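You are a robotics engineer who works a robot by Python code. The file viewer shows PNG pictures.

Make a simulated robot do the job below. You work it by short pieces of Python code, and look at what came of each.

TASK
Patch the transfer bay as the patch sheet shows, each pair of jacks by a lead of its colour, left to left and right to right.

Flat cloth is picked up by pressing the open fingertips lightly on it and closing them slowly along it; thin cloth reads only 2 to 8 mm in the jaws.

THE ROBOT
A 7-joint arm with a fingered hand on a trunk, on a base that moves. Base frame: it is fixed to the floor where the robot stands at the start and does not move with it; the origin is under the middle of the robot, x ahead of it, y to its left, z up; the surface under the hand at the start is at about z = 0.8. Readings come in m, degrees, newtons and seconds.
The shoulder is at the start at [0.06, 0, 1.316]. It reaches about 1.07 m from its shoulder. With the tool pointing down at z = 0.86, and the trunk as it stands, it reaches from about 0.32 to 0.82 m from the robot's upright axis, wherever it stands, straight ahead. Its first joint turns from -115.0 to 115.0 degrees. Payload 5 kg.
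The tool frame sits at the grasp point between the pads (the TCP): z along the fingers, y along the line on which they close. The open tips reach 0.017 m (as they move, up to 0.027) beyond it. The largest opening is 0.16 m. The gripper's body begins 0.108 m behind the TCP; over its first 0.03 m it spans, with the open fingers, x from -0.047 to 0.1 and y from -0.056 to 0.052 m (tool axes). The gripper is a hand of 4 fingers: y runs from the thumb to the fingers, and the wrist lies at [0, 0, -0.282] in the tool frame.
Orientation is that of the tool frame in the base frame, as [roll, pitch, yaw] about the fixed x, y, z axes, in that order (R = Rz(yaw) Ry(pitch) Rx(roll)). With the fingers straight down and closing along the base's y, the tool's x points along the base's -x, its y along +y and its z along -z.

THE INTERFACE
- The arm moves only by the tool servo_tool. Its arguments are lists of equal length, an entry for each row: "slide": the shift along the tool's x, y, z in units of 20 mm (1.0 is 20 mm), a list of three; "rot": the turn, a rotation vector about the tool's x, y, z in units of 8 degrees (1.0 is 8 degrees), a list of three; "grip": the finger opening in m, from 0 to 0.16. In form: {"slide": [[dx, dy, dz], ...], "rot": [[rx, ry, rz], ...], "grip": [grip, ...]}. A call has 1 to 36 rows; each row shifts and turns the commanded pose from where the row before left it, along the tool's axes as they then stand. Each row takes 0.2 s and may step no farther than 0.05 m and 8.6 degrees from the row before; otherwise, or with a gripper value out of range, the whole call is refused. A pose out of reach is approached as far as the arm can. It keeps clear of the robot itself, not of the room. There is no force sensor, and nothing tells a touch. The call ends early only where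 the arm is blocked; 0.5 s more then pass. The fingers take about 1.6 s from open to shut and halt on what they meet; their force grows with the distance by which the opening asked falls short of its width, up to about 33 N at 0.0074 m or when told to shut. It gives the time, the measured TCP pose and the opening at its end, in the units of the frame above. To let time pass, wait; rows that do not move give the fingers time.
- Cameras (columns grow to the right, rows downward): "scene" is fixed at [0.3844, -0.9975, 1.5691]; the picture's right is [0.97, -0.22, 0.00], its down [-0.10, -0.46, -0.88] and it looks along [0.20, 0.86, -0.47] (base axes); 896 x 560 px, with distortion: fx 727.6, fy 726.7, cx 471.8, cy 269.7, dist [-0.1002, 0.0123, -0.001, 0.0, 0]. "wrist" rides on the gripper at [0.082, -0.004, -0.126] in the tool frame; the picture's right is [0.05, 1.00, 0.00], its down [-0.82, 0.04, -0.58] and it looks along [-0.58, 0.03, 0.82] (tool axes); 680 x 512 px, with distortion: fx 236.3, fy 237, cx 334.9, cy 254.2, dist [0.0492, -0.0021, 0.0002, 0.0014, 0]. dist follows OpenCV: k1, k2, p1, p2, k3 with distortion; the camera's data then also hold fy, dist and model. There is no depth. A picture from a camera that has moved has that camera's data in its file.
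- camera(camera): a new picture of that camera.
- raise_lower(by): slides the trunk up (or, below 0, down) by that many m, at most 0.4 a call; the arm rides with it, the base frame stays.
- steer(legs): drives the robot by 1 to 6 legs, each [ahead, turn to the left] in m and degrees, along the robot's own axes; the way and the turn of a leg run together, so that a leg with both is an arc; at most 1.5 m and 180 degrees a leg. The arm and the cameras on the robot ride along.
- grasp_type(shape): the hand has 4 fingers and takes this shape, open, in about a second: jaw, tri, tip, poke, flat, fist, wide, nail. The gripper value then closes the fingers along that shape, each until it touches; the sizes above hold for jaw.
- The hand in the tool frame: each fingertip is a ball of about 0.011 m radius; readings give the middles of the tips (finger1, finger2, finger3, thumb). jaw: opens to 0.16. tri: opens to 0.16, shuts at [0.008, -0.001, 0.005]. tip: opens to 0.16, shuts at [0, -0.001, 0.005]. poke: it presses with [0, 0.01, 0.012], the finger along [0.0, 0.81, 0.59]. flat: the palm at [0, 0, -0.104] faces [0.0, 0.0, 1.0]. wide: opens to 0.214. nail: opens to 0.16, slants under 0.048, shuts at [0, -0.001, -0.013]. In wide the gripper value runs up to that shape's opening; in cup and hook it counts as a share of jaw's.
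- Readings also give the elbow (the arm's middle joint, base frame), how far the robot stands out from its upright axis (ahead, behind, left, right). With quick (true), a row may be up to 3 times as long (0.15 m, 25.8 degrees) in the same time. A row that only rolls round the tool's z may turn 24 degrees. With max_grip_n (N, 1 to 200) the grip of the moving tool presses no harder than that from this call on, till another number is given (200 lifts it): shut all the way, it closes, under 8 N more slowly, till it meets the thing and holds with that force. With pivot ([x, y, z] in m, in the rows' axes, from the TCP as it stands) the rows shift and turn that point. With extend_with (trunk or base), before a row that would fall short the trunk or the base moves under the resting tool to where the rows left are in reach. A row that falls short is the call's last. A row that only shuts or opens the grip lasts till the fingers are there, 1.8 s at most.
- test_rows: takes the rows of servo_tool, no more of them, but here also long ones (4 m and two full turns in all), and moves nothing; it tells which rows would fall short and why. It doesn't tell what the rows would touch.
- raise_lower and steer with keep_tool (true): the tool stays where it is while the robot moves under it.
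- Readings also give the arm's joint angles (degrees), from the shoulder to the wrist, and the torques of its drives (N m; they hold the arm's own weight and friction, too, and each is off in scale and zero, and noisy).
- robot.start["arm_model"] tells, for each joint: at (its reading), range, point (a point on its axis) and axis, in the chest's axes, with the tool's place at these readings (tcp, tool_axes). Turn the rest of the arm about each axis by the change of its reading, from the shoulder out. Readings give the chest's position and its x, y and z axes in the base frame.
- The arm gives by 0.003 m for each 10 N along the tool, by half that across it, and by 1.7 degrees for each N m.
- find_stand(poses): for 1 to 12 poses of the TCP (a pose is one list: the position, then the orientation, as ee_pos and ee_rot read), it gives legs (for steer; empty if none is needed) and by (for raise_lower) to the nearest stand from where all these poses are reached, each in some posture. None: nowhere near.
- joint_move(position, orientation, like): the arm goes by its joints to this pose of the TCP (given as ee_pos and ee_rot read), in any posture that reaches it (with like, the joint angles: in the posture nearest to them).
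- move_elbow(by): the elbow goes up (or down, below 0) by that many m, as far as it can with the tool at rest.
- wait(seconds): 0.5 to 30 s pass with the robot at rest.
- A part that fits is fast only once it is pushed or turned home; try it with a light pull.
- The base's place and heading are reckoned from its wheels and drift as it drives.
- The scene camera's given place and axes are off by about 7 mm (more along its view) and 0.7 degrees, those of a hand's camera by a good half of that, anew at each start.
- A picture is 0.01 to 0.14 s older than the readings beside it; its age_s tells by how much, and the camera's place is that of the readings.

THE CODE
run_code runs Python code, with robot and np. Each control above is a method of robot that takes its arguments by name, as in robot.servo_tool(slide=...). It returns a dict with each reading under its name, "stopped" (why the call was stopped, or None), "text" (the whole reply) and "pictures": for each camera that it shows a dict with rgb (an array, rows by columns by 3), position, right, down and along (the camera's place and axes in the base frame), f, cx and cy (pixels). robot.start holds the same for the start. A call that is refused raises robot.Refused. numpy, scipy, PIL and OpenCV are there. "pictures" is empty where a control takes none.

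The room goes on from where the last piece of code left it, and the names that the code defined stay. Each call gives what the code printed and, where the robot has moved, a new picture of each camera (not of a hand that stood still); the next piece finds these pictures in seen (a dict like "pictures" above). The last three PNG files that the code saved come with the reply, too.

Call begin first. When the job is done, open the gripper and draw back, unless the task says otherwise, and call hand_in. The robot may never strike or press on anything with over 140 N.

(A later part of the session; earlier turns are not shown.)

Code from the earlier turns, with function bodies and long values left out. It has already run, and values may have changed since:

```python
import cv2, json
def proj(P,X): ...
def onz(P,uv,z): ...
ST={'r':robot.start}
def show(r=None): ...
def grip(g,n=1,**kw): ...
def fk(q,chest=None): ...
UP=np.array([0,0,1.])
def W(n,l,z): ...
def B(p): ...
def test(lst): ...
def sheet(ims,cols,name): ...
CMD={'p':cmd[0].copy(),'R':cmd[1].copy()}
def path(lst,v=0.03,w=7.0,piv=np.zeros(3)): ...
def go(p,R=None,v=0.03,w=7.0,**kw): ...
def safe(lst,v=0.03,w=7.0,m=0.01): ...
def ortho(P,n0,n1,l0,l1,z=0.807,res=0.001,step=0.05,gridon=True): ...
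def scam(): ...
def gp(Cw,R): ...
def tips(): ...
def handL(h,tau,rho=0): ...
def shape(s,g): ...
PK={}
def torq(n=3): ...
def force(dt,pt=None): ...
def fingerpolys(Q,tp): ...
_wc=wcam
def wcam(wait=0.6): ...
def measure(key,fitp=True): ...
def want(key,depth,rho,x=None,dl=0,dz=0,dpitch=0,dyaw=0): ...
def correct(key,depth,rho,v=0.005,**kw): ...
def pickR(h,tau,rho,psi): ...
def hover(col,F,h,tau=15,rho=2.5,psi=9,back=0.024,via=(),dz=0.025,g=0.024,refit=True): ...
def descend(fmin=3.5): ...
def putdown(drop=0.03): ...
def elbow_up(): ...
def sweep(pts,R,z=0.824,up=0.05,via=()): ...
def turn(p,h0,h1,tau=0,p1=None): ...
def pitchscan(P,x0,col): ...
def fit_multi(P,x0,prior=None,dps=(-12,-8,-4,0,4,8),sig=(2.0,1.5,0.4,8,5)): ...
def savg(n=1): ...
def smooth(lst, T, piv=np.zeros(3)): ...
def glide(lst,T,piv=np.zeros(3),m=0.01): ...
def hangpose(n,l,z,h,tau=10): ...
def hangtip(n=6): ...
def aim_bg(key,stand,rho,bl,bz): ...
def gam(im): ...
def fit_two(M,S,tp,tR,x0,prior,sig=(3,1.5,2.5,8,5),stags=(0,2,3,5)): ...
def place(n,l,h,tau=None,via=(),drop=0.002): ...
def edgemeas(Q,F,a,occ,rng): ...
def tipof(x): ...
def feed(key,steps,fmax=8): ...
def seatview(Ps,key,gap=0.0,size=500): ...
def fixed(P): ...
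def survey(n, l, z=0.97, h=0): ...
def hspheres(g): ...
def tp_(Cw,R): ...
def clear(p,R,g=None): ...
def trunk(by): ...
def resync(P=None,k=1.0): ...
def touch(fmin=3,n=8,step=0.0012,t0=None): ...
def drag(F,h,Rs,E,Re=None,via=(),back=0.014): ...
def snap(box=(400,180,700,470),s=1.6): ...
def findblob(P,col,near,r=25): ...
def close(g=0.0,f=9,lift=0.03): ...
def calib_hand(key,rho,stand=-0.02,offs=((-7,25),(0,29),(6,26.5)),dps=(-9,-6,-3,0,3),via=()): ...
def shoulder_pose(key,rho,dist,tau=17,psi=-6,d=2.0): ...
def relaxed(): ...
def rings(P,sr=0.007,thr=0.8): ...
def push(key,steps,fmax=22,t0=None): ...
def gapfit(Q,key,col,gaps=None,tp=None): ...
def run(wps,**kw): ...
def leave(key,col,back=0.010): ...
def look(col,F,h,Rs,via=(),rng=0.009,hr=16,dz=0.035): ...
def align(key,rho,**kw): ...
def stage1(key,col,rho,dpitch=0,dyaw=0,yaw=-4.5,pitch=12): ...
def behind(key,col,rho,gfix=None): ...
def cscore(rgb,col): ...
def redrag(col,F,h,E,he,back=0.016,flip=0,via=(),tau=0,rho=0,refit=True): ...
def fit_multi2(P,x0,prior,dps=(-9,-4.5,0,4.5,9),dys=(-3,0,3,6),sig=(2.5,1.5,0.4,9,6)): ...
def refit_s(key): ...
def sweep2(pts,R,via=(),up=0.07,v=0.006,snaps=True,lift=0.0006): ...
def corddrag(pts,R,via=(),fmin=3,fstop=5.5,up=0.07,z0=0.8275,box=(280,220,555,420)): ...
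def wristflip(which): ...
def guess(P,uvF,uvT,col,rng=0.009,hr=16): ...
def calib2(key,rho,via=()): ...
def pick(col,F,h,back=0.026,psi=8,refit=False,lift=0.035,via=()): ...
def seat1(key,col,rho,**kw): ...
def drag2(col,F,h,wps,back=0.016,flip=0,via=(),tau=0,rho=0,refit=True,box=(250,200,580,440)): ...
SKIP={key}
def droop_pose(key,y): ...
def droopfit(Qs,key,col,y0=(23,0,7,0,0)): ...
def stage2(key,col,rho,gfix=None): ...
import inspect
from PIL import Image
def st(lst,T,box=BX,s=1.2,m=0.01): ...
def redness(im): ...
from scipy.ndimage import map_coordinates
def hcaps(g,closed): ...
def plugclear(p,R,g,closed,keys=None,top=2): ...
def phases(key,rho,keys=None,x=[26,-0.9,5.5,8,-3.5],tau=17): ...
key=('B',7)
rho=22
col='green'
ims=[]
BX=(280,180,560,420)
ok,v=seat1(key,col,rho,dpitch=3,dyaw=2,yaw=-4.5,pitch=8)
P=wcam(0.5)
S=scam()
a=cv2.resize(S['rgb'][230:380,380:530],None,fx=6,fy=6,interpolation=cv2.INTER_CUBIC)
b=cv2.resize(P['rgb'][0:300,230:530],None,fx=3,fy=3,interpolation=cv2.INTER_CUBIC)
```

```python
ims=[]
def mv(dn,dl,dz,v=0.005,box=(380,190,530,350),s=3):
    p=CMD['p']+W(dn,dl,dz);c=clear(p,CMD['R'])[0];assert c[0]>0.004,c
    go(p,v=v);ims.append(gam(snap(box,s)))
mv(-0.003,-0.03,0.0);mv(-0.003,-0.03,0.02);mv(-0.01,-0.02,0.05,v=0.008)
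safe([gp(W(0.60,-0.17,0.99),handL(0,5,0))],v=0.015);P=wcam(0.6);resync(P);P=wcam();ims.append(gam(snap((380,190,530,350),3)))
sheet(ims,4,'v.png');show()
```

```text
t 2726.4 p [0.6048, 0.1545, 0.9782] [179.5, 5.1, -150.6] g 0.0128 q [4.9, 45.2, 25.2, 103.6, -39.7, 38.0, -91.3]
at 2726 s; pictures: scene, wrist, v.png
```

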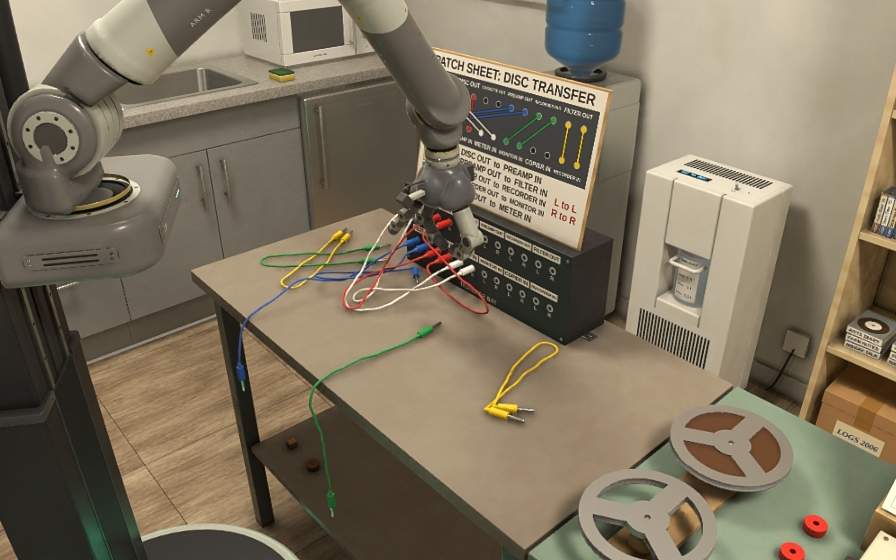

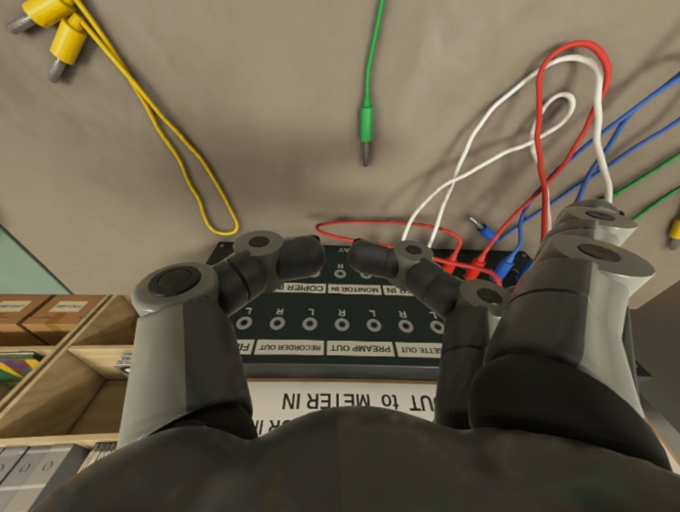

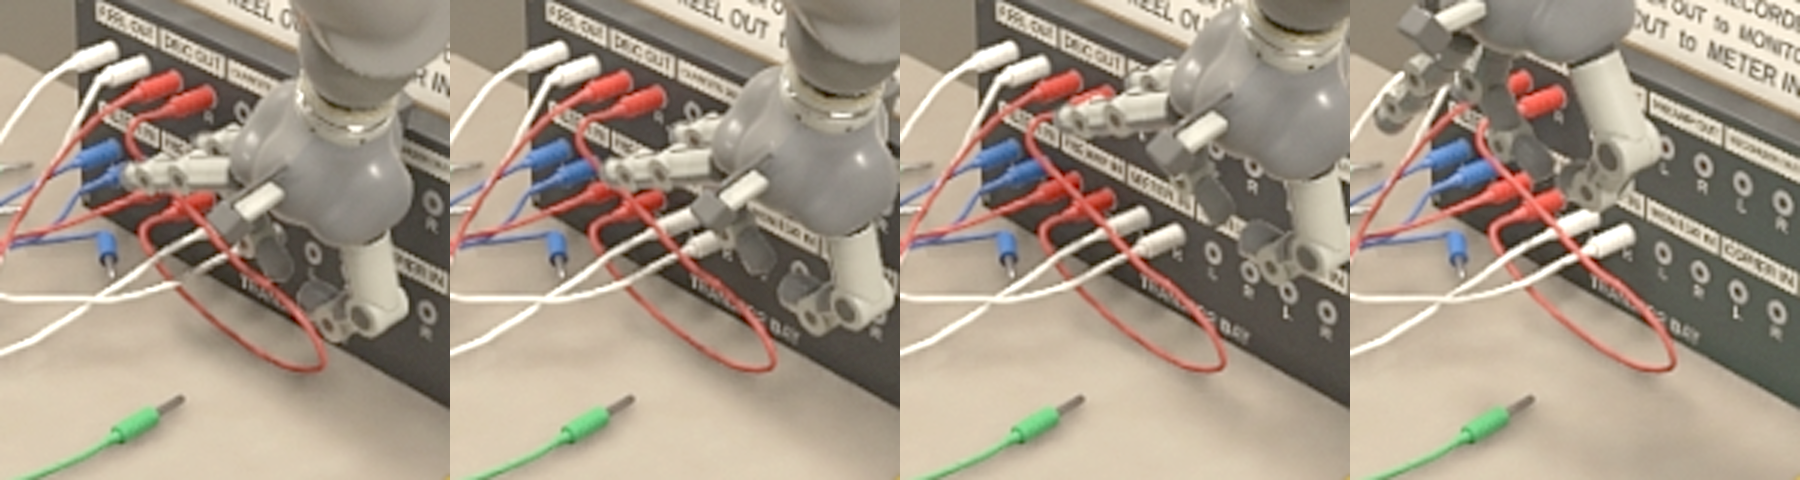

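```python
shape('tip',0.0)
safe(turn(W(0.56,-0.17,1.0),0,-90,0,W(0.40,-0.16,0.97)),v=0.025)
safe([tp_(W(0.40,-0.16,0.90),handL(-90,0))],v=0.02)
P=wcam(0.6);resync(P);P=wcam();S=scam()
Image.fromarray(gam(ortho(P,0.28,0.65,-0.30,0.0,z=0.803,res=0.0004))).save('o.png')
Image.fromarray(snap((280,280,480,540),4)).save('s.png');show()
```

```text
t 2738.9 p [0.4253, 0.059, 0.9029] [179.9, -0.3, 119.6] g 0.0 q [-7.1, 40.6, 1.9, 132.2, -9.4, 8.4, -16.0]
at 2739 s; pictures: scene, wrist, o.png, s.png
```

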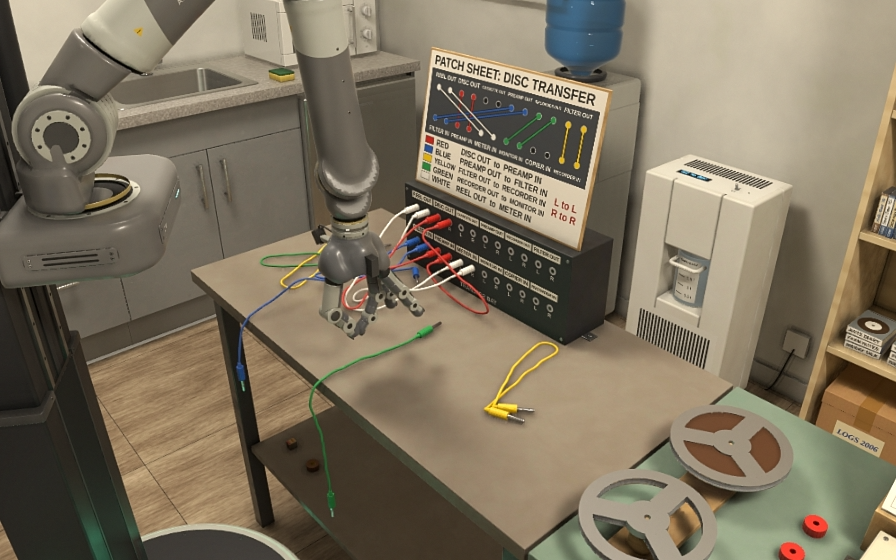

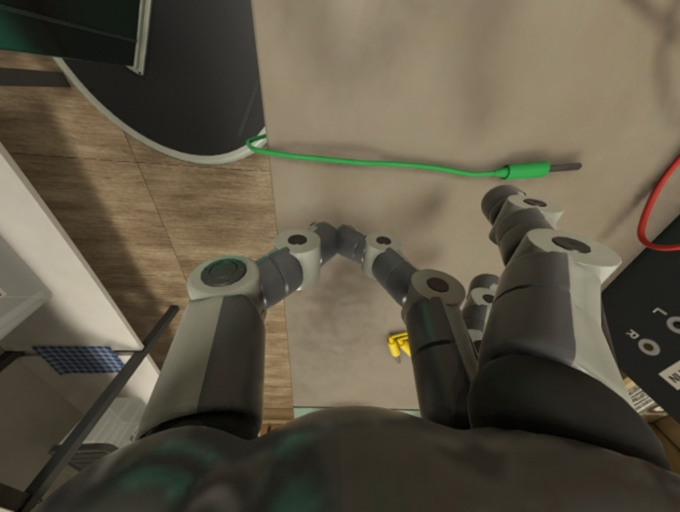

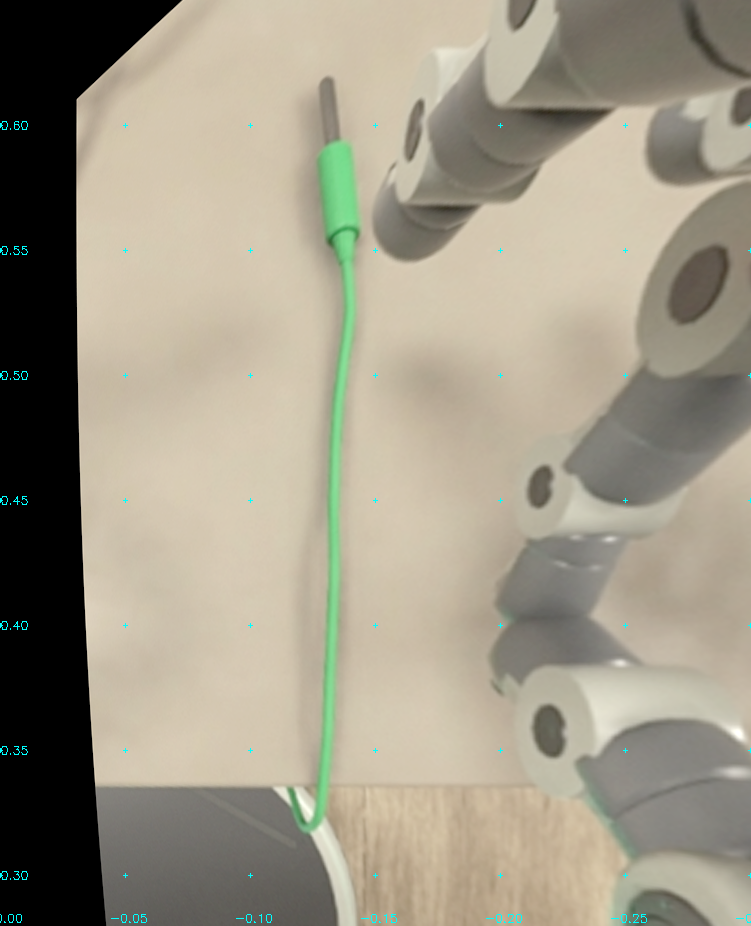

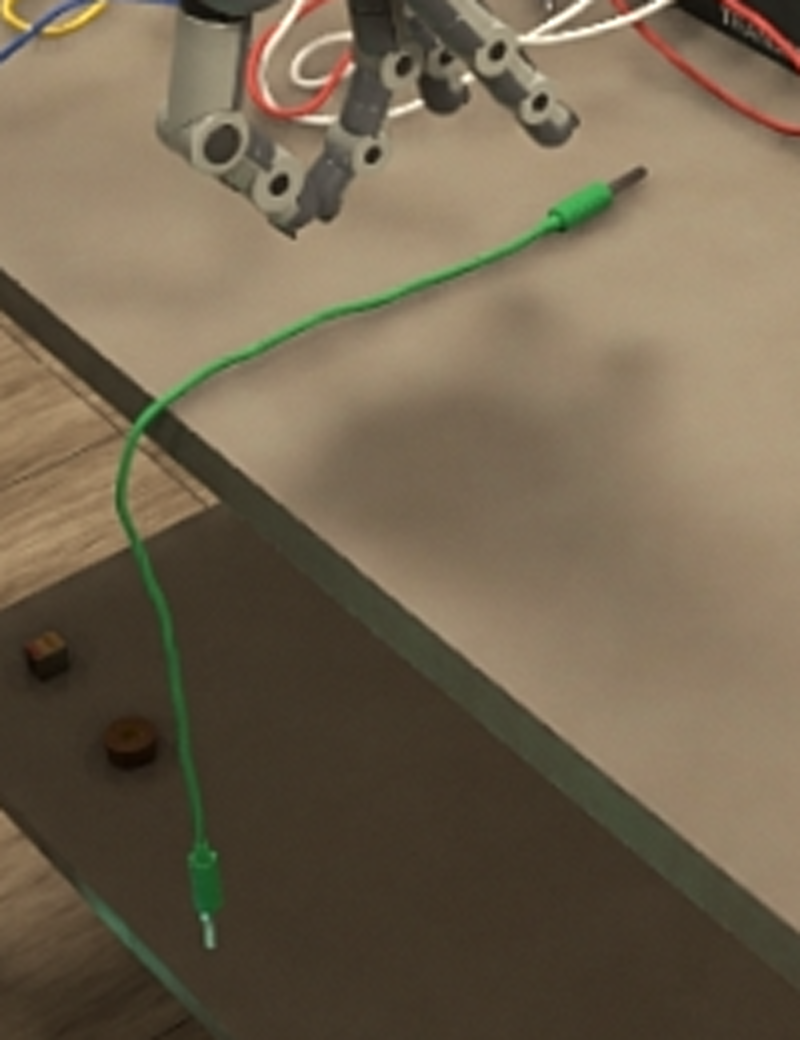

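```python
grip(0.004,max_grip_n=200)
safe([tp_(W(0.42,-0.21,0.88),handL(-90,0))],v=0.02)
P=wcam(0.6);print(B(P['position']))
def cordl(P,col,ns,l0,l1,z=0.803):
    out=[]
    for n in ns:
        ls=np.arange(l0,l1,0.0003);uv=proj(P,np.array([W(n,l,z) for l in ls]))
        sc=np.clip(map_coordinates(cscore(P['rgb'],col),[uv[:,1],uv[:,0]],order=1)-0.3,0,None);out.append(float((sc*ls).sum()/max(sc.sum(),1e-6)))
    return np.round(out,4)
ns=[0.36,0.38,0.40,0.42,0.44,0.46]
print(cordl(P,'green',ns,-0.16,-0.10),cordl(P,'green',ns,-0.16,-0.10,z=0.815))
R0=handL(-90,0)
print(test([tp_(W(0.41,-0.13,0.85),R0),tp_(W(0.41,-0.13,0.82),R0),tp_(W(0.48,-0.17,0.82),handL(-110,0)),tp_(W(0.57,-0.23,0.82),handL(-125,0))]));show()
```

```text
[ 0.4173 -0.1311  1.0146]
[-0.1294 -0.13   -0.1307 -0.1313 -0.1318 -0.1324] [-0.1294 -0.13   -0.1307 -0.1313 -0.1318 -0.1324]
every row is in reach
fingertips at the last pose, as now bent (base frame): [[0.736, 0.101, 0.84], [0.62, 0.081, 0.818], [0.73, 0.041, 0.84], [0.595, 0.084, 0.821]]
t 2741.7 p [0.4732, 0.0256, 0.8856] [180.0, -0.4, 119.6] g 0.0026 q [-0.6, 45.2, 2.9, 124.1, -12.5, 12.6, -21.1]
at 2742 s; pictures: scene, wrist
```

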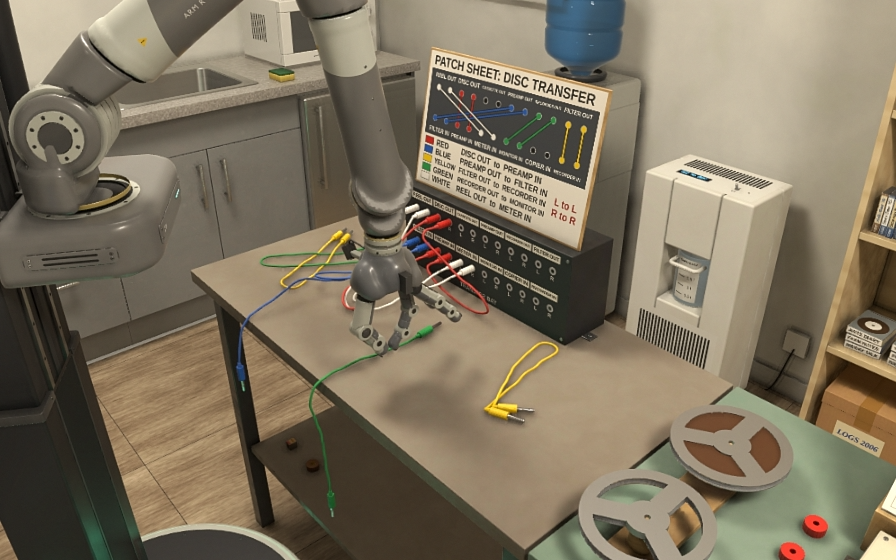

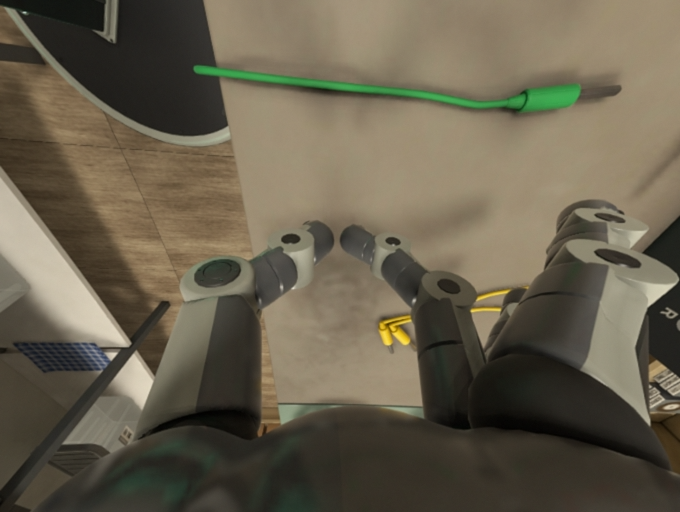

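```python
FT=np.array([0,0.013,0.006])   # finger tip centre in tip shape
def cpress(n,l,h,via=(),fmin=3.5,z0=0.8205,tau=0,rho=0):
    R=handL(h,tau,rho);A=W(n,l,z0)-R@FT
    safe(list(via)+[(A+UP*0.03,R)],m=0.002);P=wcam();resync(P,0.9);go(A+UP*0.012,R,v=0.008);P=wcam();resync(P,0.7)
    go(A+UP*0.002,R,v=0.004);t0=torq(3);ok=touch(fmin,12,t0=t0);PK['t0']=t0;PK['zc']=(CMD['p']+R@FT)[2];PK['tr']=(tau,rho);return ok
def cdrag(wps,box=(280,280,560,540),s=1.6,v=0.004,fstop=9):
    ims=[]
    for n,l,h in wps:
        R=handL(h,*PK['tr']);run(path([(W(n,l,PK['zc'])-R@FT,R)],v=v,w=2,piv=FT));f=force(torq(1)-PK['t0'],CMD['p']);print('  at',(n,l,h),f.round(1),ST['r']['ee_pos'][2]);ims.append(snap(box,s))
        if np.hypot(f[0],f[1])>fstop: print('force stop');break
    return ims
ok=cpress(0.425,-0.1314,-92);print(ok,PK['zc'])
ims=[snap((280,280,560,540),1.6)]
if ok: ims+=cdrag([(0.45,-0.137,-96),(0.49,-0.16,-108),(0.53,-0.195,-120)])
sheet(ims,4,'v.png');show()
```

```text
z 0.8273 0.8277 [0.4 0.4 0.1]
  z 0.8261 0.8269 [0.2 0.5 1.2]
  z 0.8249 0.8248 [0.2 0.4 0.7]
  z 0.8237 0.8252 [0.1 0.3 1.1]
  z 0.8225 0.8243 [ 0.   0.3 -0.1]
  z 0.8213 0.822 [-0.1  0.8  2.6]
  z 0.8201 0.8205 [ 0.3 -0.6  5.2]
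True 0.8141000000000002
  at (0.45, -0.137, -96) [ 0.2 -0.2 -0.6] 0.8216
  at (0.49, -0.16, -108) [-3.2  3.   0.9] 0.8215
  at (0.53, -0.195, -120) [-2.6  1.7 -6.2] 0.8227
t 2768.5 p [0.5443, 0.0935, 0.8227] [-179.6, -0.2, 89.7] g 0.0056 q [-13.0, 58.3, -2.4, 105.8, 3.1, 19.0, -0.2]
at 2769 s; pictures: scene, wrist, v.png
```

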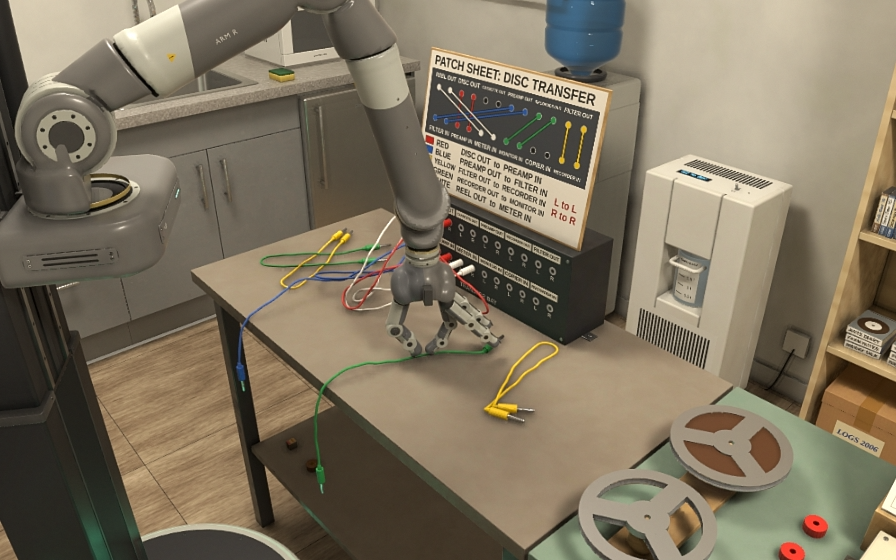

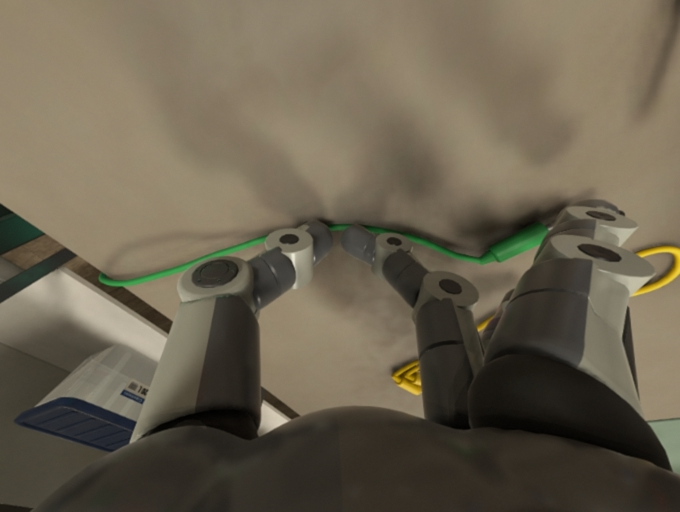

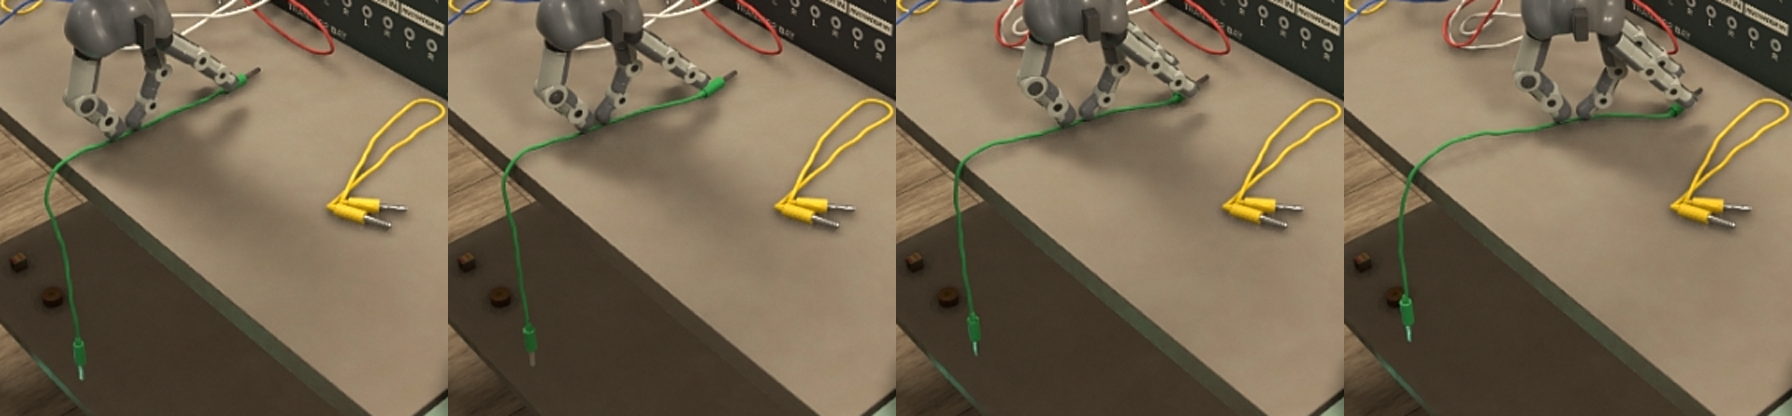

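```python
print(test([(W(0.56,-0.20,PK['zc'])-handL(-140,0)@FT,handL(-140,0)),(W(0.61,-0.20,PK['zc'])-handL(-160,0)@FT,handL(-160,0))])[:50])
go(CMD['p']-UP*0.0006);PK['zc']-=0.0006
ims=cdrag([(0.55,-0.20,-135),(0.58,-0.20,-150),(0.61,-0.20,-160)],box=(300,270,580,530),fstop=11)
sheet(ims,4,'v.png');show()
```

```text
every row is in reach
fingertips at the last pose,
  at (0.55, -0.2, -135) [-4.2  1.3 -3.6] 0.8227
  at (0.58, -0.2, -150) [-2.8  0.4 -8.5] 0.8234
  at (0.61, -0.2, -160) [-3.8  1.1 -7.3] 0.8215
t 2778.3 p [0.619, 0.1354, 0.8215] [-179.6, 0.2, 49.7] g 0.0033 q [-22.9, 64.9, -12.5, 89.1, 15.8, 34.0, 27.4]
at 2779 s; pictures: scene, wrist, v.png
```

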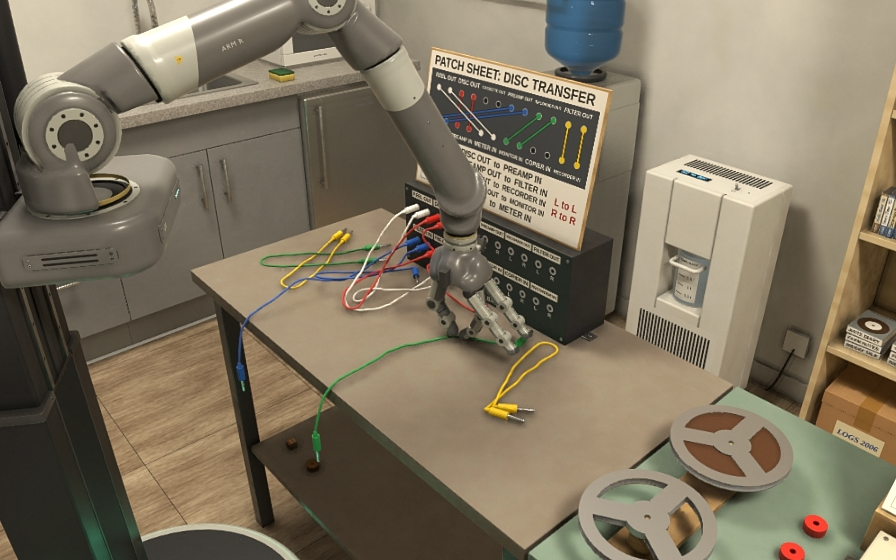

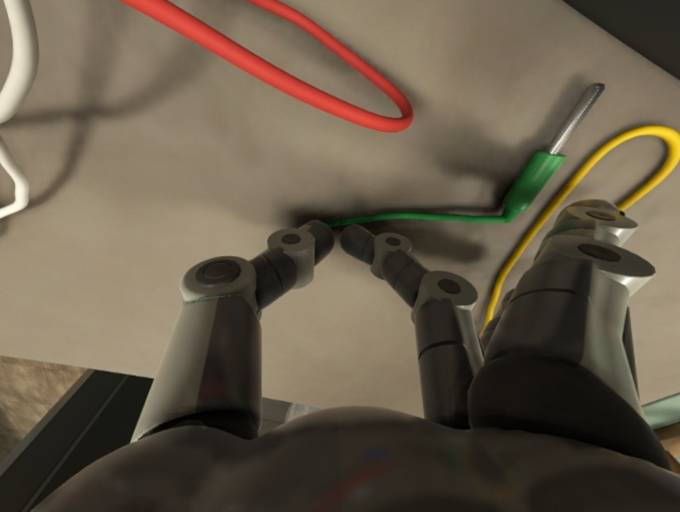

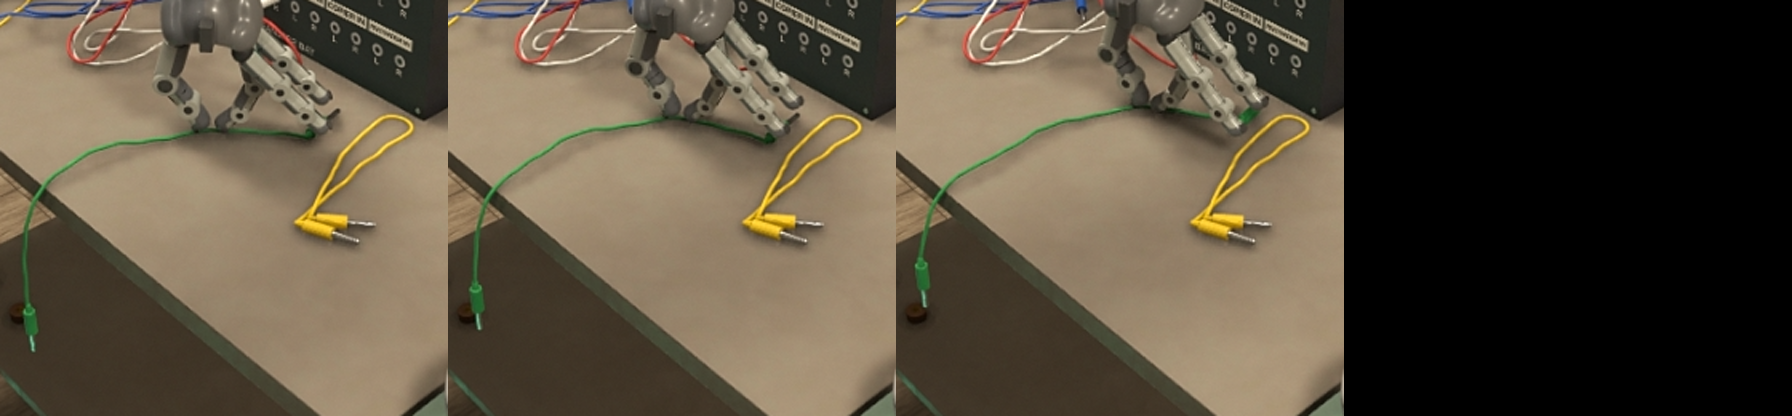

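```python
go(CMD['p']+UP*0.004,v=0.002);go(CMD['p']+UP*0.06,v=0.012)
safe([tp_(W(0.50,-0.21,0.91),handL(-125,0)),tp_(W(0.40,-0.22,0.89),handL(-90,0))],v=0.02)
P=wcam(0.6);resync(P);P=wcam();print(B(P['position']))
ns=[0.35,0.37,0.39,0.41,0.43,0.45,0.48,0.52]
print(cordl(P,'green',ns,-0.2,-0.08),cordl(P,'green',ns,-0.2,-0.08,z=0.82))
Image.fromarray(snap((280,280,560,480),4)).save('s.png');show()
```

```text
[ 0.3964 -0.1392  1.0246]
[0. 0. 0. 0. 0. 0. 0. 0.] [0. 0. 0. 0. 0. 0. 0. 0.]
t 2785.8 p [0.4589, 0.008, 0.8959] [179.9, -0.2, 119.5] g 0.0042 q [0.9, 43.0, 2.0, 127.0, -9.6, 11.7, -25.3]
at 2786 s; pictures: scene, wrist, s.png
```

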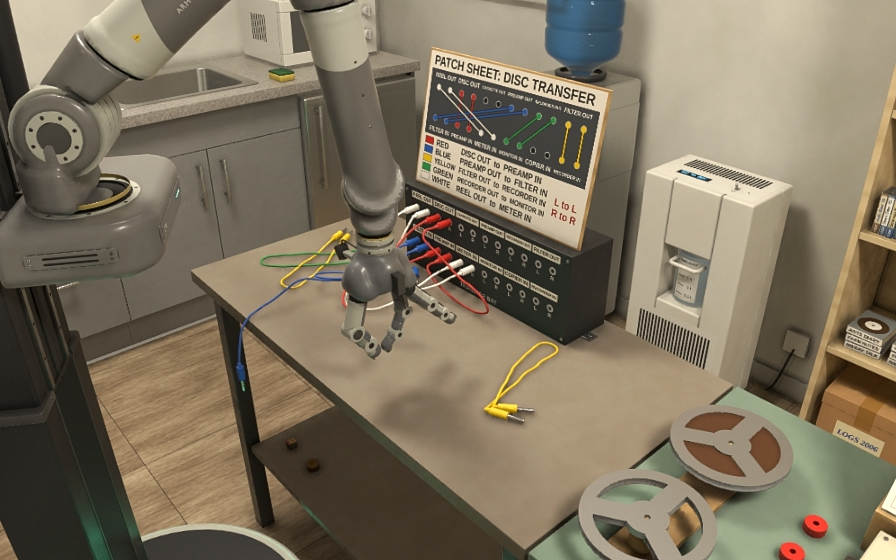

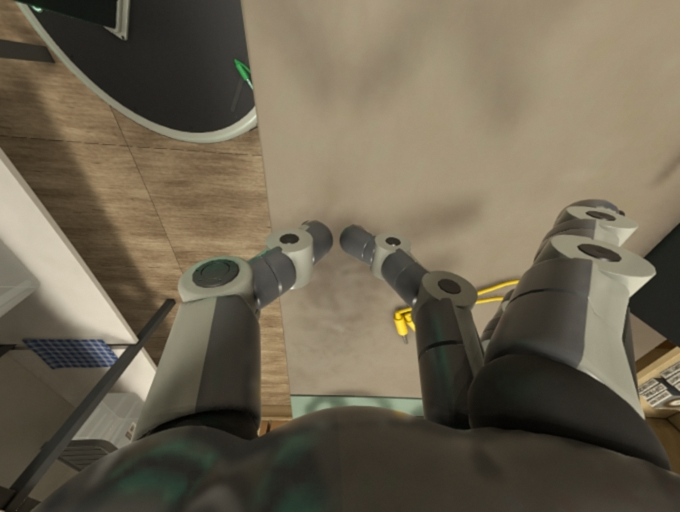

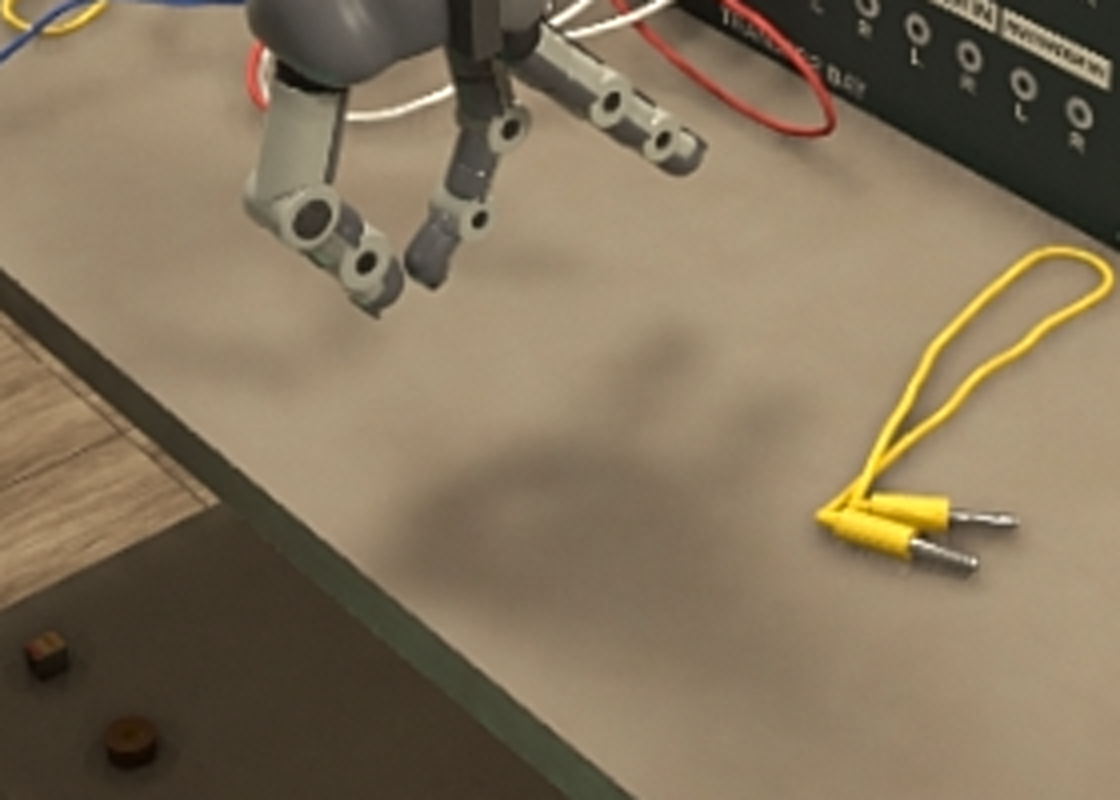

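```python
print(ST['r']['text'])
print({k:v for k,v in robot.start.items() if k not in('pictures','text','arm_model')})
for lst in ([tp_(W(0.36,-0.22,0.92),handL(-90,-15))],[tp_(W(0.30,-0.27,0.92),handL(-90,-20))],[tp_(W(0.27,-0.30,0.92),handL(-90,-25))]):
    print(test(lst)[:300])
```

```text
time: 2785.8
ee_pos: [0.4589, 0.008, 0.8959]
ee_rot: [179.9, -0.2, 119.5]
grip_width: 0.0042
shape: tip
fingertips: [[0.0303, 0.125, -0.0147], [0.0004, 0.0116, 0.0061], [-0.0299, 0.125, -0.0153], [0.0002, -0.0147, 0.004]]
joint angles: [0.9, 43.0, 2.0, 127.0, -9.6, 11.7, -25.3]
joint torques: [2.35, -21.45, -0.54, -4.21, -0.16, -0.11, -0.19]
elbow: [0.3523, -0.0029, 1.5534]
trunk travel left (down, up): [-0.91, 0.08]
robot x, y, heading: [0.0019, 0.0027, 0.1]
stands out: [0.601, 0.302, 0.345, 0.345]
chest position: [-0.0006, -0.0002, 1.3007]
chest axes: [[1.0, 0.0, -0.0001], [0.0, 1.0, -0.0001], [0.0001, 0.0001, 1.0]]
{'stopped': None, 'time': 0.0, 'ee_pos': [0.5111, 0.0523, 1.2108], 'ee_rot': [179.9, 0.0, 180.0], 'grip_width': 0.1599, 'shape': 'jaw', 'fingertips': [[0.03, 0.0896, 0.0063], [0.0002, 0.09, 0.0064], [-0.0306, 0.0902, 0.0076], [-0.0002, -0.0913, 0.0035]], 'joint angles': [9.3, 11.2, 17.5, 114.8, -21.5, 64.0, -97.0], 'joint torques': [1.26, -16.33, 0.16, -11.94, -0.08, 0.08, -0.11], 'elbow': [0.1739, -0.0058, 1.6885], 'trunk travel left (down, up)': [-0.925, 0.065], 'robot x, y, heading': [0.0019, 0.003, 0.1], 'stands out': [0.568, 0.302, 0.345, 0.345], 'chest position': [-0.0001, 0.0008, 1.3161], 'chest axes': [[1.0, 0.0, 0.0], [0.0, 1.0, -0.0001], [0.0, 0.0001, 1.0]]}
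every row is in reach
fingertips at the last pose, as now bent (base frame): [[0.518, 0.07, 0.946], [0.431, -0.006, 0.918], [0.547, 0.019, 0.93], [0.408, -0.02, 0.92]]
every row is in reach
fingertips at the last pose, as now bent (base frame): [[0.492, -0.005, 0.948], [0.404, -0.079, 0.918], [0.519, -0.055, 0.927], [0.38, -0.093, 0.92]]
every row is in reach
fingertips at the last pose, as now bent (base frame): [[0.482, -0.049, 0.95], [0.392, -0.12, 0.918], [0.508, -0.096, 0.924], [0.369, -0.134, 0.92]]
at 2786 s; pictures: scene, wrist
```

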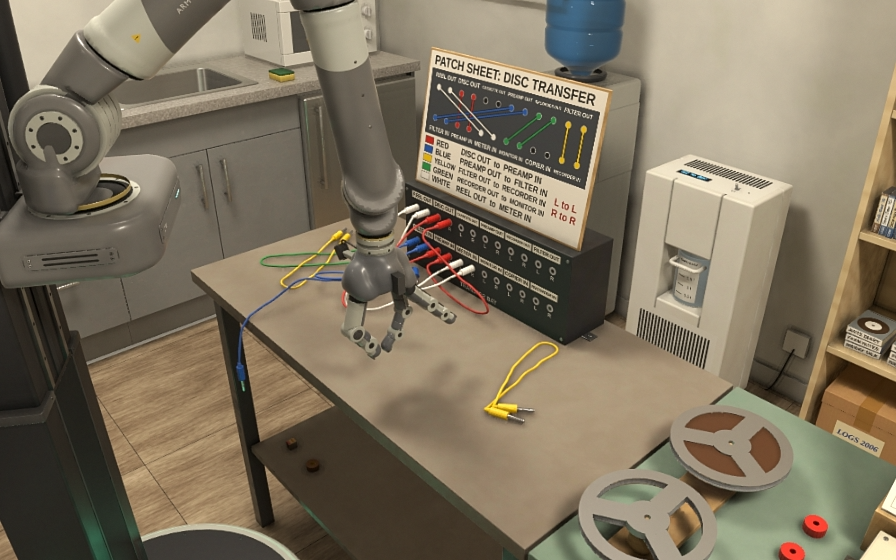

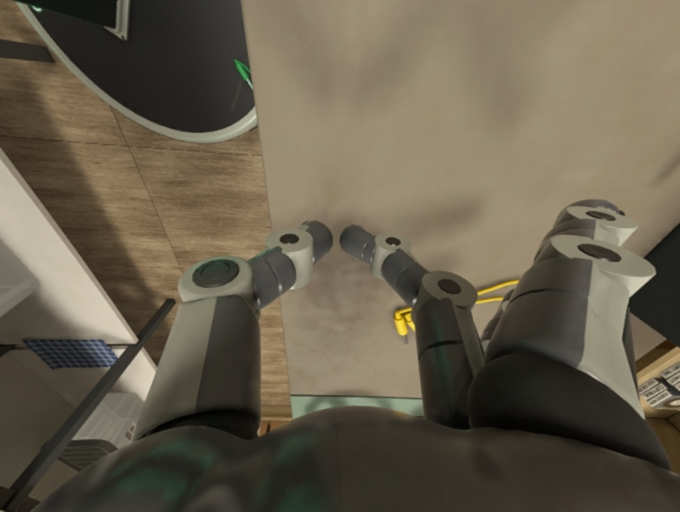

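```python
lst=turn(W(0.36,-0.27,0.95),-90,50,0,W(0.24,-0.36,0.95))[:]
lst=[(W(0.38,-0.25,0.96),handL(-90,0))]+lst+[(W(0.22,-0.36,0.92),handL(60,-10))]
print(test(lst)[:300])
run(path(lst,0.025,7));P=wcam(0.6);show();print(P['position'],P['along'])
Image.fromarray(gam(cv2.resize(P['rgb'],None,fx=2,fy=2,interpolation=cv2.INTER_CUBIC))).save('v.png')
```

```text
every row is in reach
fingertips at the last pose, as now bent (base frame): [[0.242, -0.23, 0.94], [0.355, -0.205, 0.913], [0.242, -0.171, 0.929], [0.382, -0.205, 0.915]]
t 2792.2 p [0.366, -0.2053, 0.9167] [-179.9, -9.8, -90.6] g 0.0042 q [37.9, 38.5, 11.2, 136.8, -93.4, 17.9, -125.1]
[ 0.372  -0.2644  1.0576] [-0.0284  0.4278 -0.9035]
at 2792 s; pictures: scene, wrist, v.png
```

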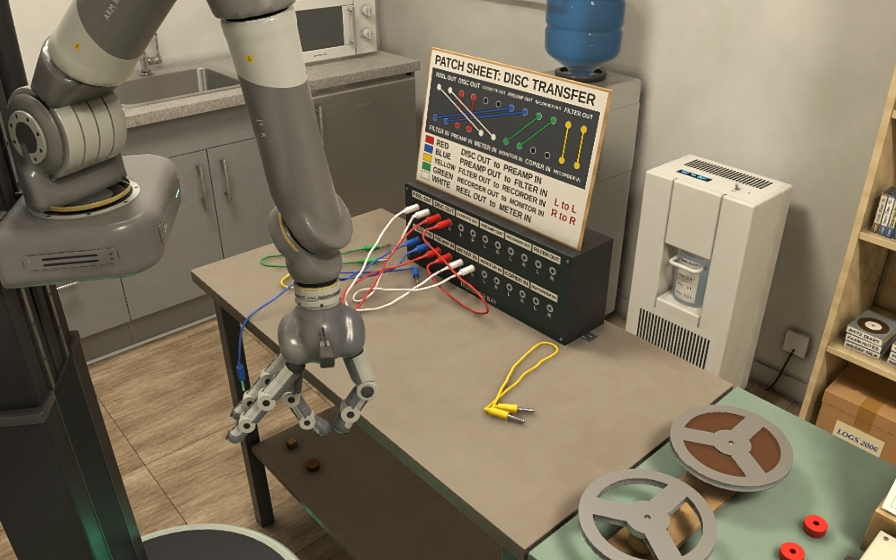

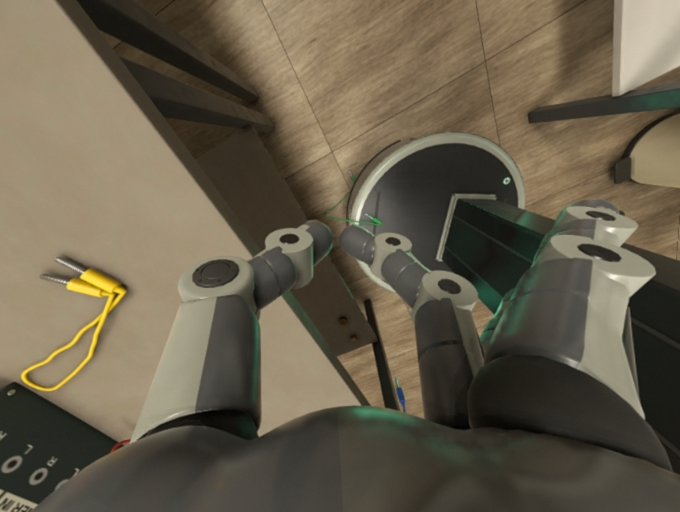

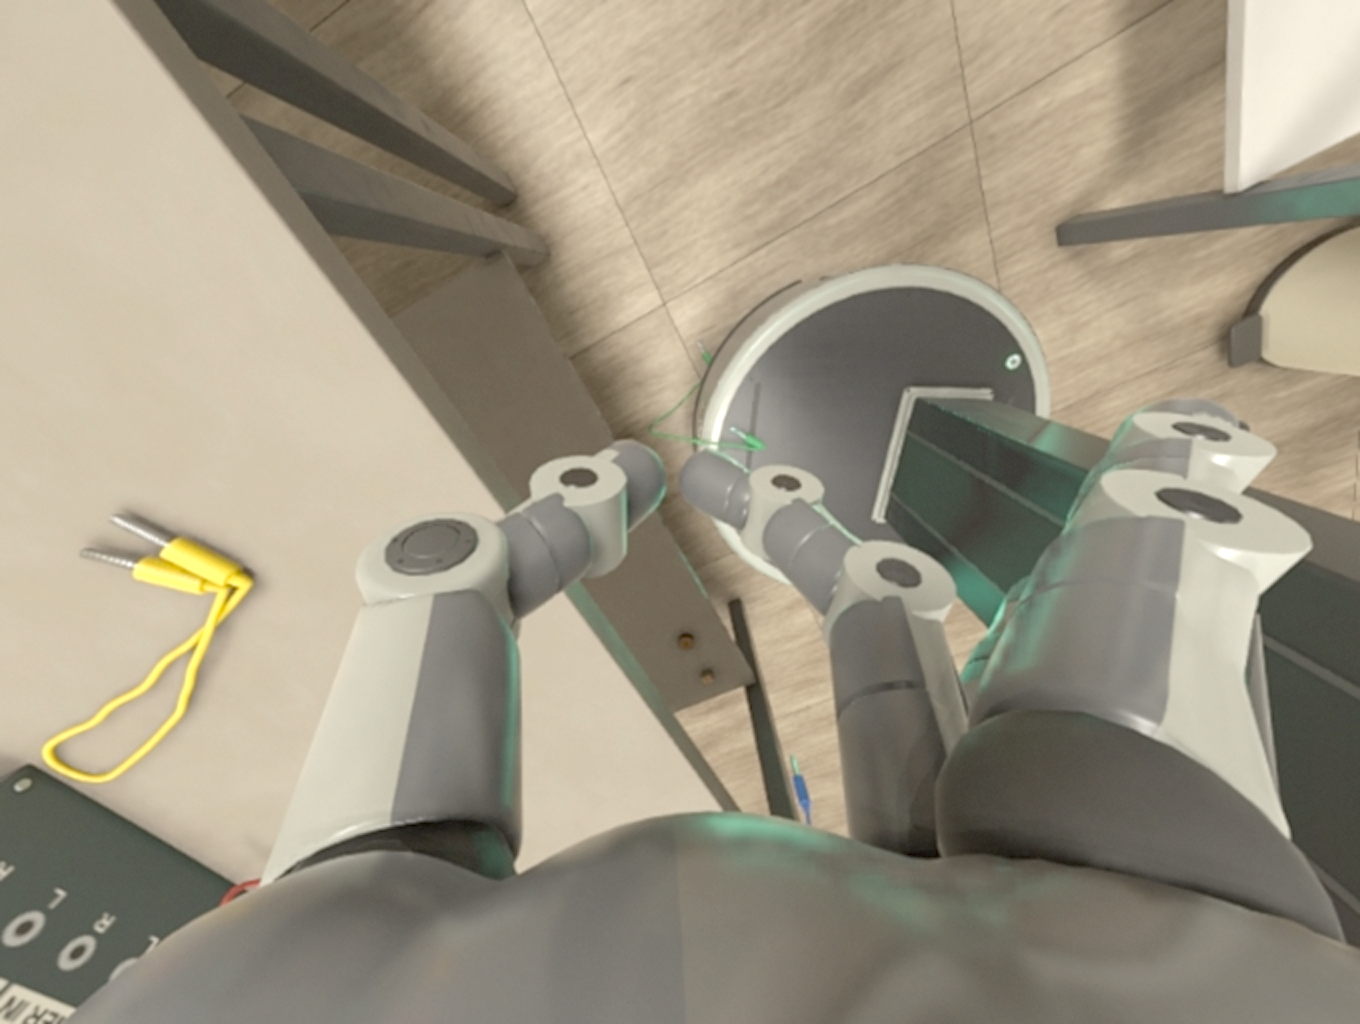

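```python
S=scam()
for z in (1.15,1.2,1.25): print(z,onz(S,np.array([[178,172],[120,155],[170,200],[100,240],[5,240]],float),z).round(3).tolist())
print('floor',onz(P,np.array([[352,178],[326,214],[532,118],[272,127],[257,98],[367,300],[616,175],[630,150]],float),0.0).round(3).tolist())
for z in (0.25,0.3,0.35): print(z,onz(P,np.array([[378,221],[366,215],[353,220],[450,133],[523,200]],float),z).round(3).tolist())
print(robot.start['arm_model'])
```

```text
1.15 [[0.154, 0.206, 1.15], [0.037, 0.321, 1.15], [0.157, 0.082, 1.15], [0.08, -0.045, 1.15], [-0.054, -0.016, 1.15]]
1.2 [[0.179, 0.064, 1.2], [0.077, 0.165, 1.2], [0.183, -0.046, 1.2], [0.115, -0.158, 1.2], [-0.004, -0.133, 1.2]]
1.25 [[0.205, -0.079, 1.25], [0.117, 0.009, 1.25], [0.208, -0.174, 1.25], [0.149, -0.271, 1.25], [0.046, -0.249, 1.25]]
floor [[0.28, -0.126, 0.0], [0.388, 0.035, 0.0], [-0.384, -0.358, 0.0], [0.605, -0.301, 0.0], [0.652, -0.39, 0.0], [0.153, 0.506, 0.0], [-0.799, -0.161, 0.0], [-0.798, -0.253, 0.0]]
0.25 [[0.199, -0.017, 0.25], [0.244, -0.037, 0.25], [0.288, -0.018, 0.25], [0.017, -0.295, 0.25], [-0.274, -0.103, 0.25]]
0.3 [[0.21, -0.032, 0.3], [0.252, -0.051, 0.3], [0.293, -0.033, 0.3], [0.039, -0.293, 0.3], [-0.234, -0.113, 0.3]]
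0.35 [[0.22, -0.048, 0.35], [0.26, -0.065, 0.35], [0.298, -0.048, 0.35], [0.061, -0.291, 0.35], [-0.194, -0.123, 0.35]]
{'at': [9.27, 11.22, 17.55, 114.75, -21.48, 63.98, -96.99], 'range': [[-112.0, 112.0], [-18.0, 155.0], [-147.0, 147.0], [2.0, 147.0], [-164.0, 164.0], [-164.0, 164.0], [-172.0, 172.0]], 'point': [[0.06, -0.0001, -0.0999], [0.0599, -0.0001, 0.0001], [0.0822, -0.0038, 0.1139], [0.1726, -0.0065, 0.3722], [0.2965, 0.0133, 0.3315], [0.5109, 0.0525, 0.1767], [0.5109, 0.0525, 0.1067]], 'axis': [[0.0, 0.0001, -1.0], [0.161, 0.987, 0.0001], [0.1919, -0.0314, 0.9809], [-0.1384, 0.9886, 0.0587], [0.802, 0.1466, -0.5791], [0.1054, 0.8595, -0.5002], [0.0, 0.0, -1.0]], 'slides': [False, False, False, False, False, False, False], 'tcp': [0.5109, 0.0525, -0.105], 'tool_axes': [[-1.0, 0.0001, 0.0], [0.0001, 1.0, 0.0], [0.0, 0.0, -1.0]]}
at 2792 s; pictures: none, as the robot has not moved
```

```python
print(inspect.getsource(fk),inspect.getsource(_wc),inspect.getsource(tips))
go(W(0.20,-0.37,0.92),handL(60,-5))
def armpts():
    p,R,pts,axs=fk(ST['r']['joint angles']);return np.array(pts)
print(B(armpts()).round(3))
trunk(-0.2);PA=wcam(0.3);trunk(-0.17);PB=wcam(0.5);show();print(B(armpts()).round(3),PB['position'])
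Image.fromarray(gam(cv2.resize(PB['rgb'],None,fx=2,fy=2,interpolation=cv2.INTER_CUBIC))).save('v.png')
```

```text
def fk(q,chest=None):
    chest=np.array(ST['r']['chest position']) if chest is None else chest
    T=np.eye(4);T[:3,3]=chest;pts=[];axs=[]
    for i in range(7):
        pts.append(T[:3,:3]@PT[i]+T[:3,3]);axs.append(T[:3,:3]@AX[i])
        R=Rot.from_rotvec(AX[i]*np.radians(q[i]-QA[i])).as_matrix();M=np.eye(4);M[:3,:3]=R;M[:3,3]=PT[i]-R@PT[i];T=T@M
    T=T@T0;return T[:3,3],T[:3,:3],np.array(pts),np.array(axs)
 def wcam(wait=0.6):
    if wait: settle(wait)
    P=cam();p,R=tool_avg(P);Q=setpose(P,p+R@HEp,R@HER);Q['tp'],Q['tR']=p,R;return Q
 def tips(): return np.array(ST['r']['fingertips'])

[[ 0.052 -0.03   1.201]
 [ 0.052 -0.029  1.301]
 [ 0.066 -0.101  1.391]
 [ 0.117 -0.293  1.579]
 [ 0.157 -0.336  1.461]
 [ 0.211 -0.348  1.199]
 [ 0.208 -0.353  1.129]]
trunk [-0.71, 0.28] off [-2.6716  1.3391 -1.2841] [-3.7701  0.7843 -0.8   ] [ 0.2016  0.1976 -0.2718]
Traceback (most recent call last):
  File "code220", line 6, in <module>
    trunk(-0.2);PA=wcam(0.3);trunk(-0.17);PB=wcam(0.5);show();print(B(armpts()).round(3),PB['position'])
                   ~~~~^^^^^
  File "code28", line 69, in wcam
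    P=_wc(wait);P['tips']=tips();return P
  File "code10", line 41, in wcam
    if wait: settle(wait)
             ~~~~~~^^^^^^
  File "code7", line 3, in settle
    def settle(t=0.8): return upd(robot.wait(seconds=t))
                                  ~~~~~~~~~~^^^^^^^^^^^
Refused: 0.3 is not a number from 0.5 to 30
at 2797 s; pictures: scene, wrist
```

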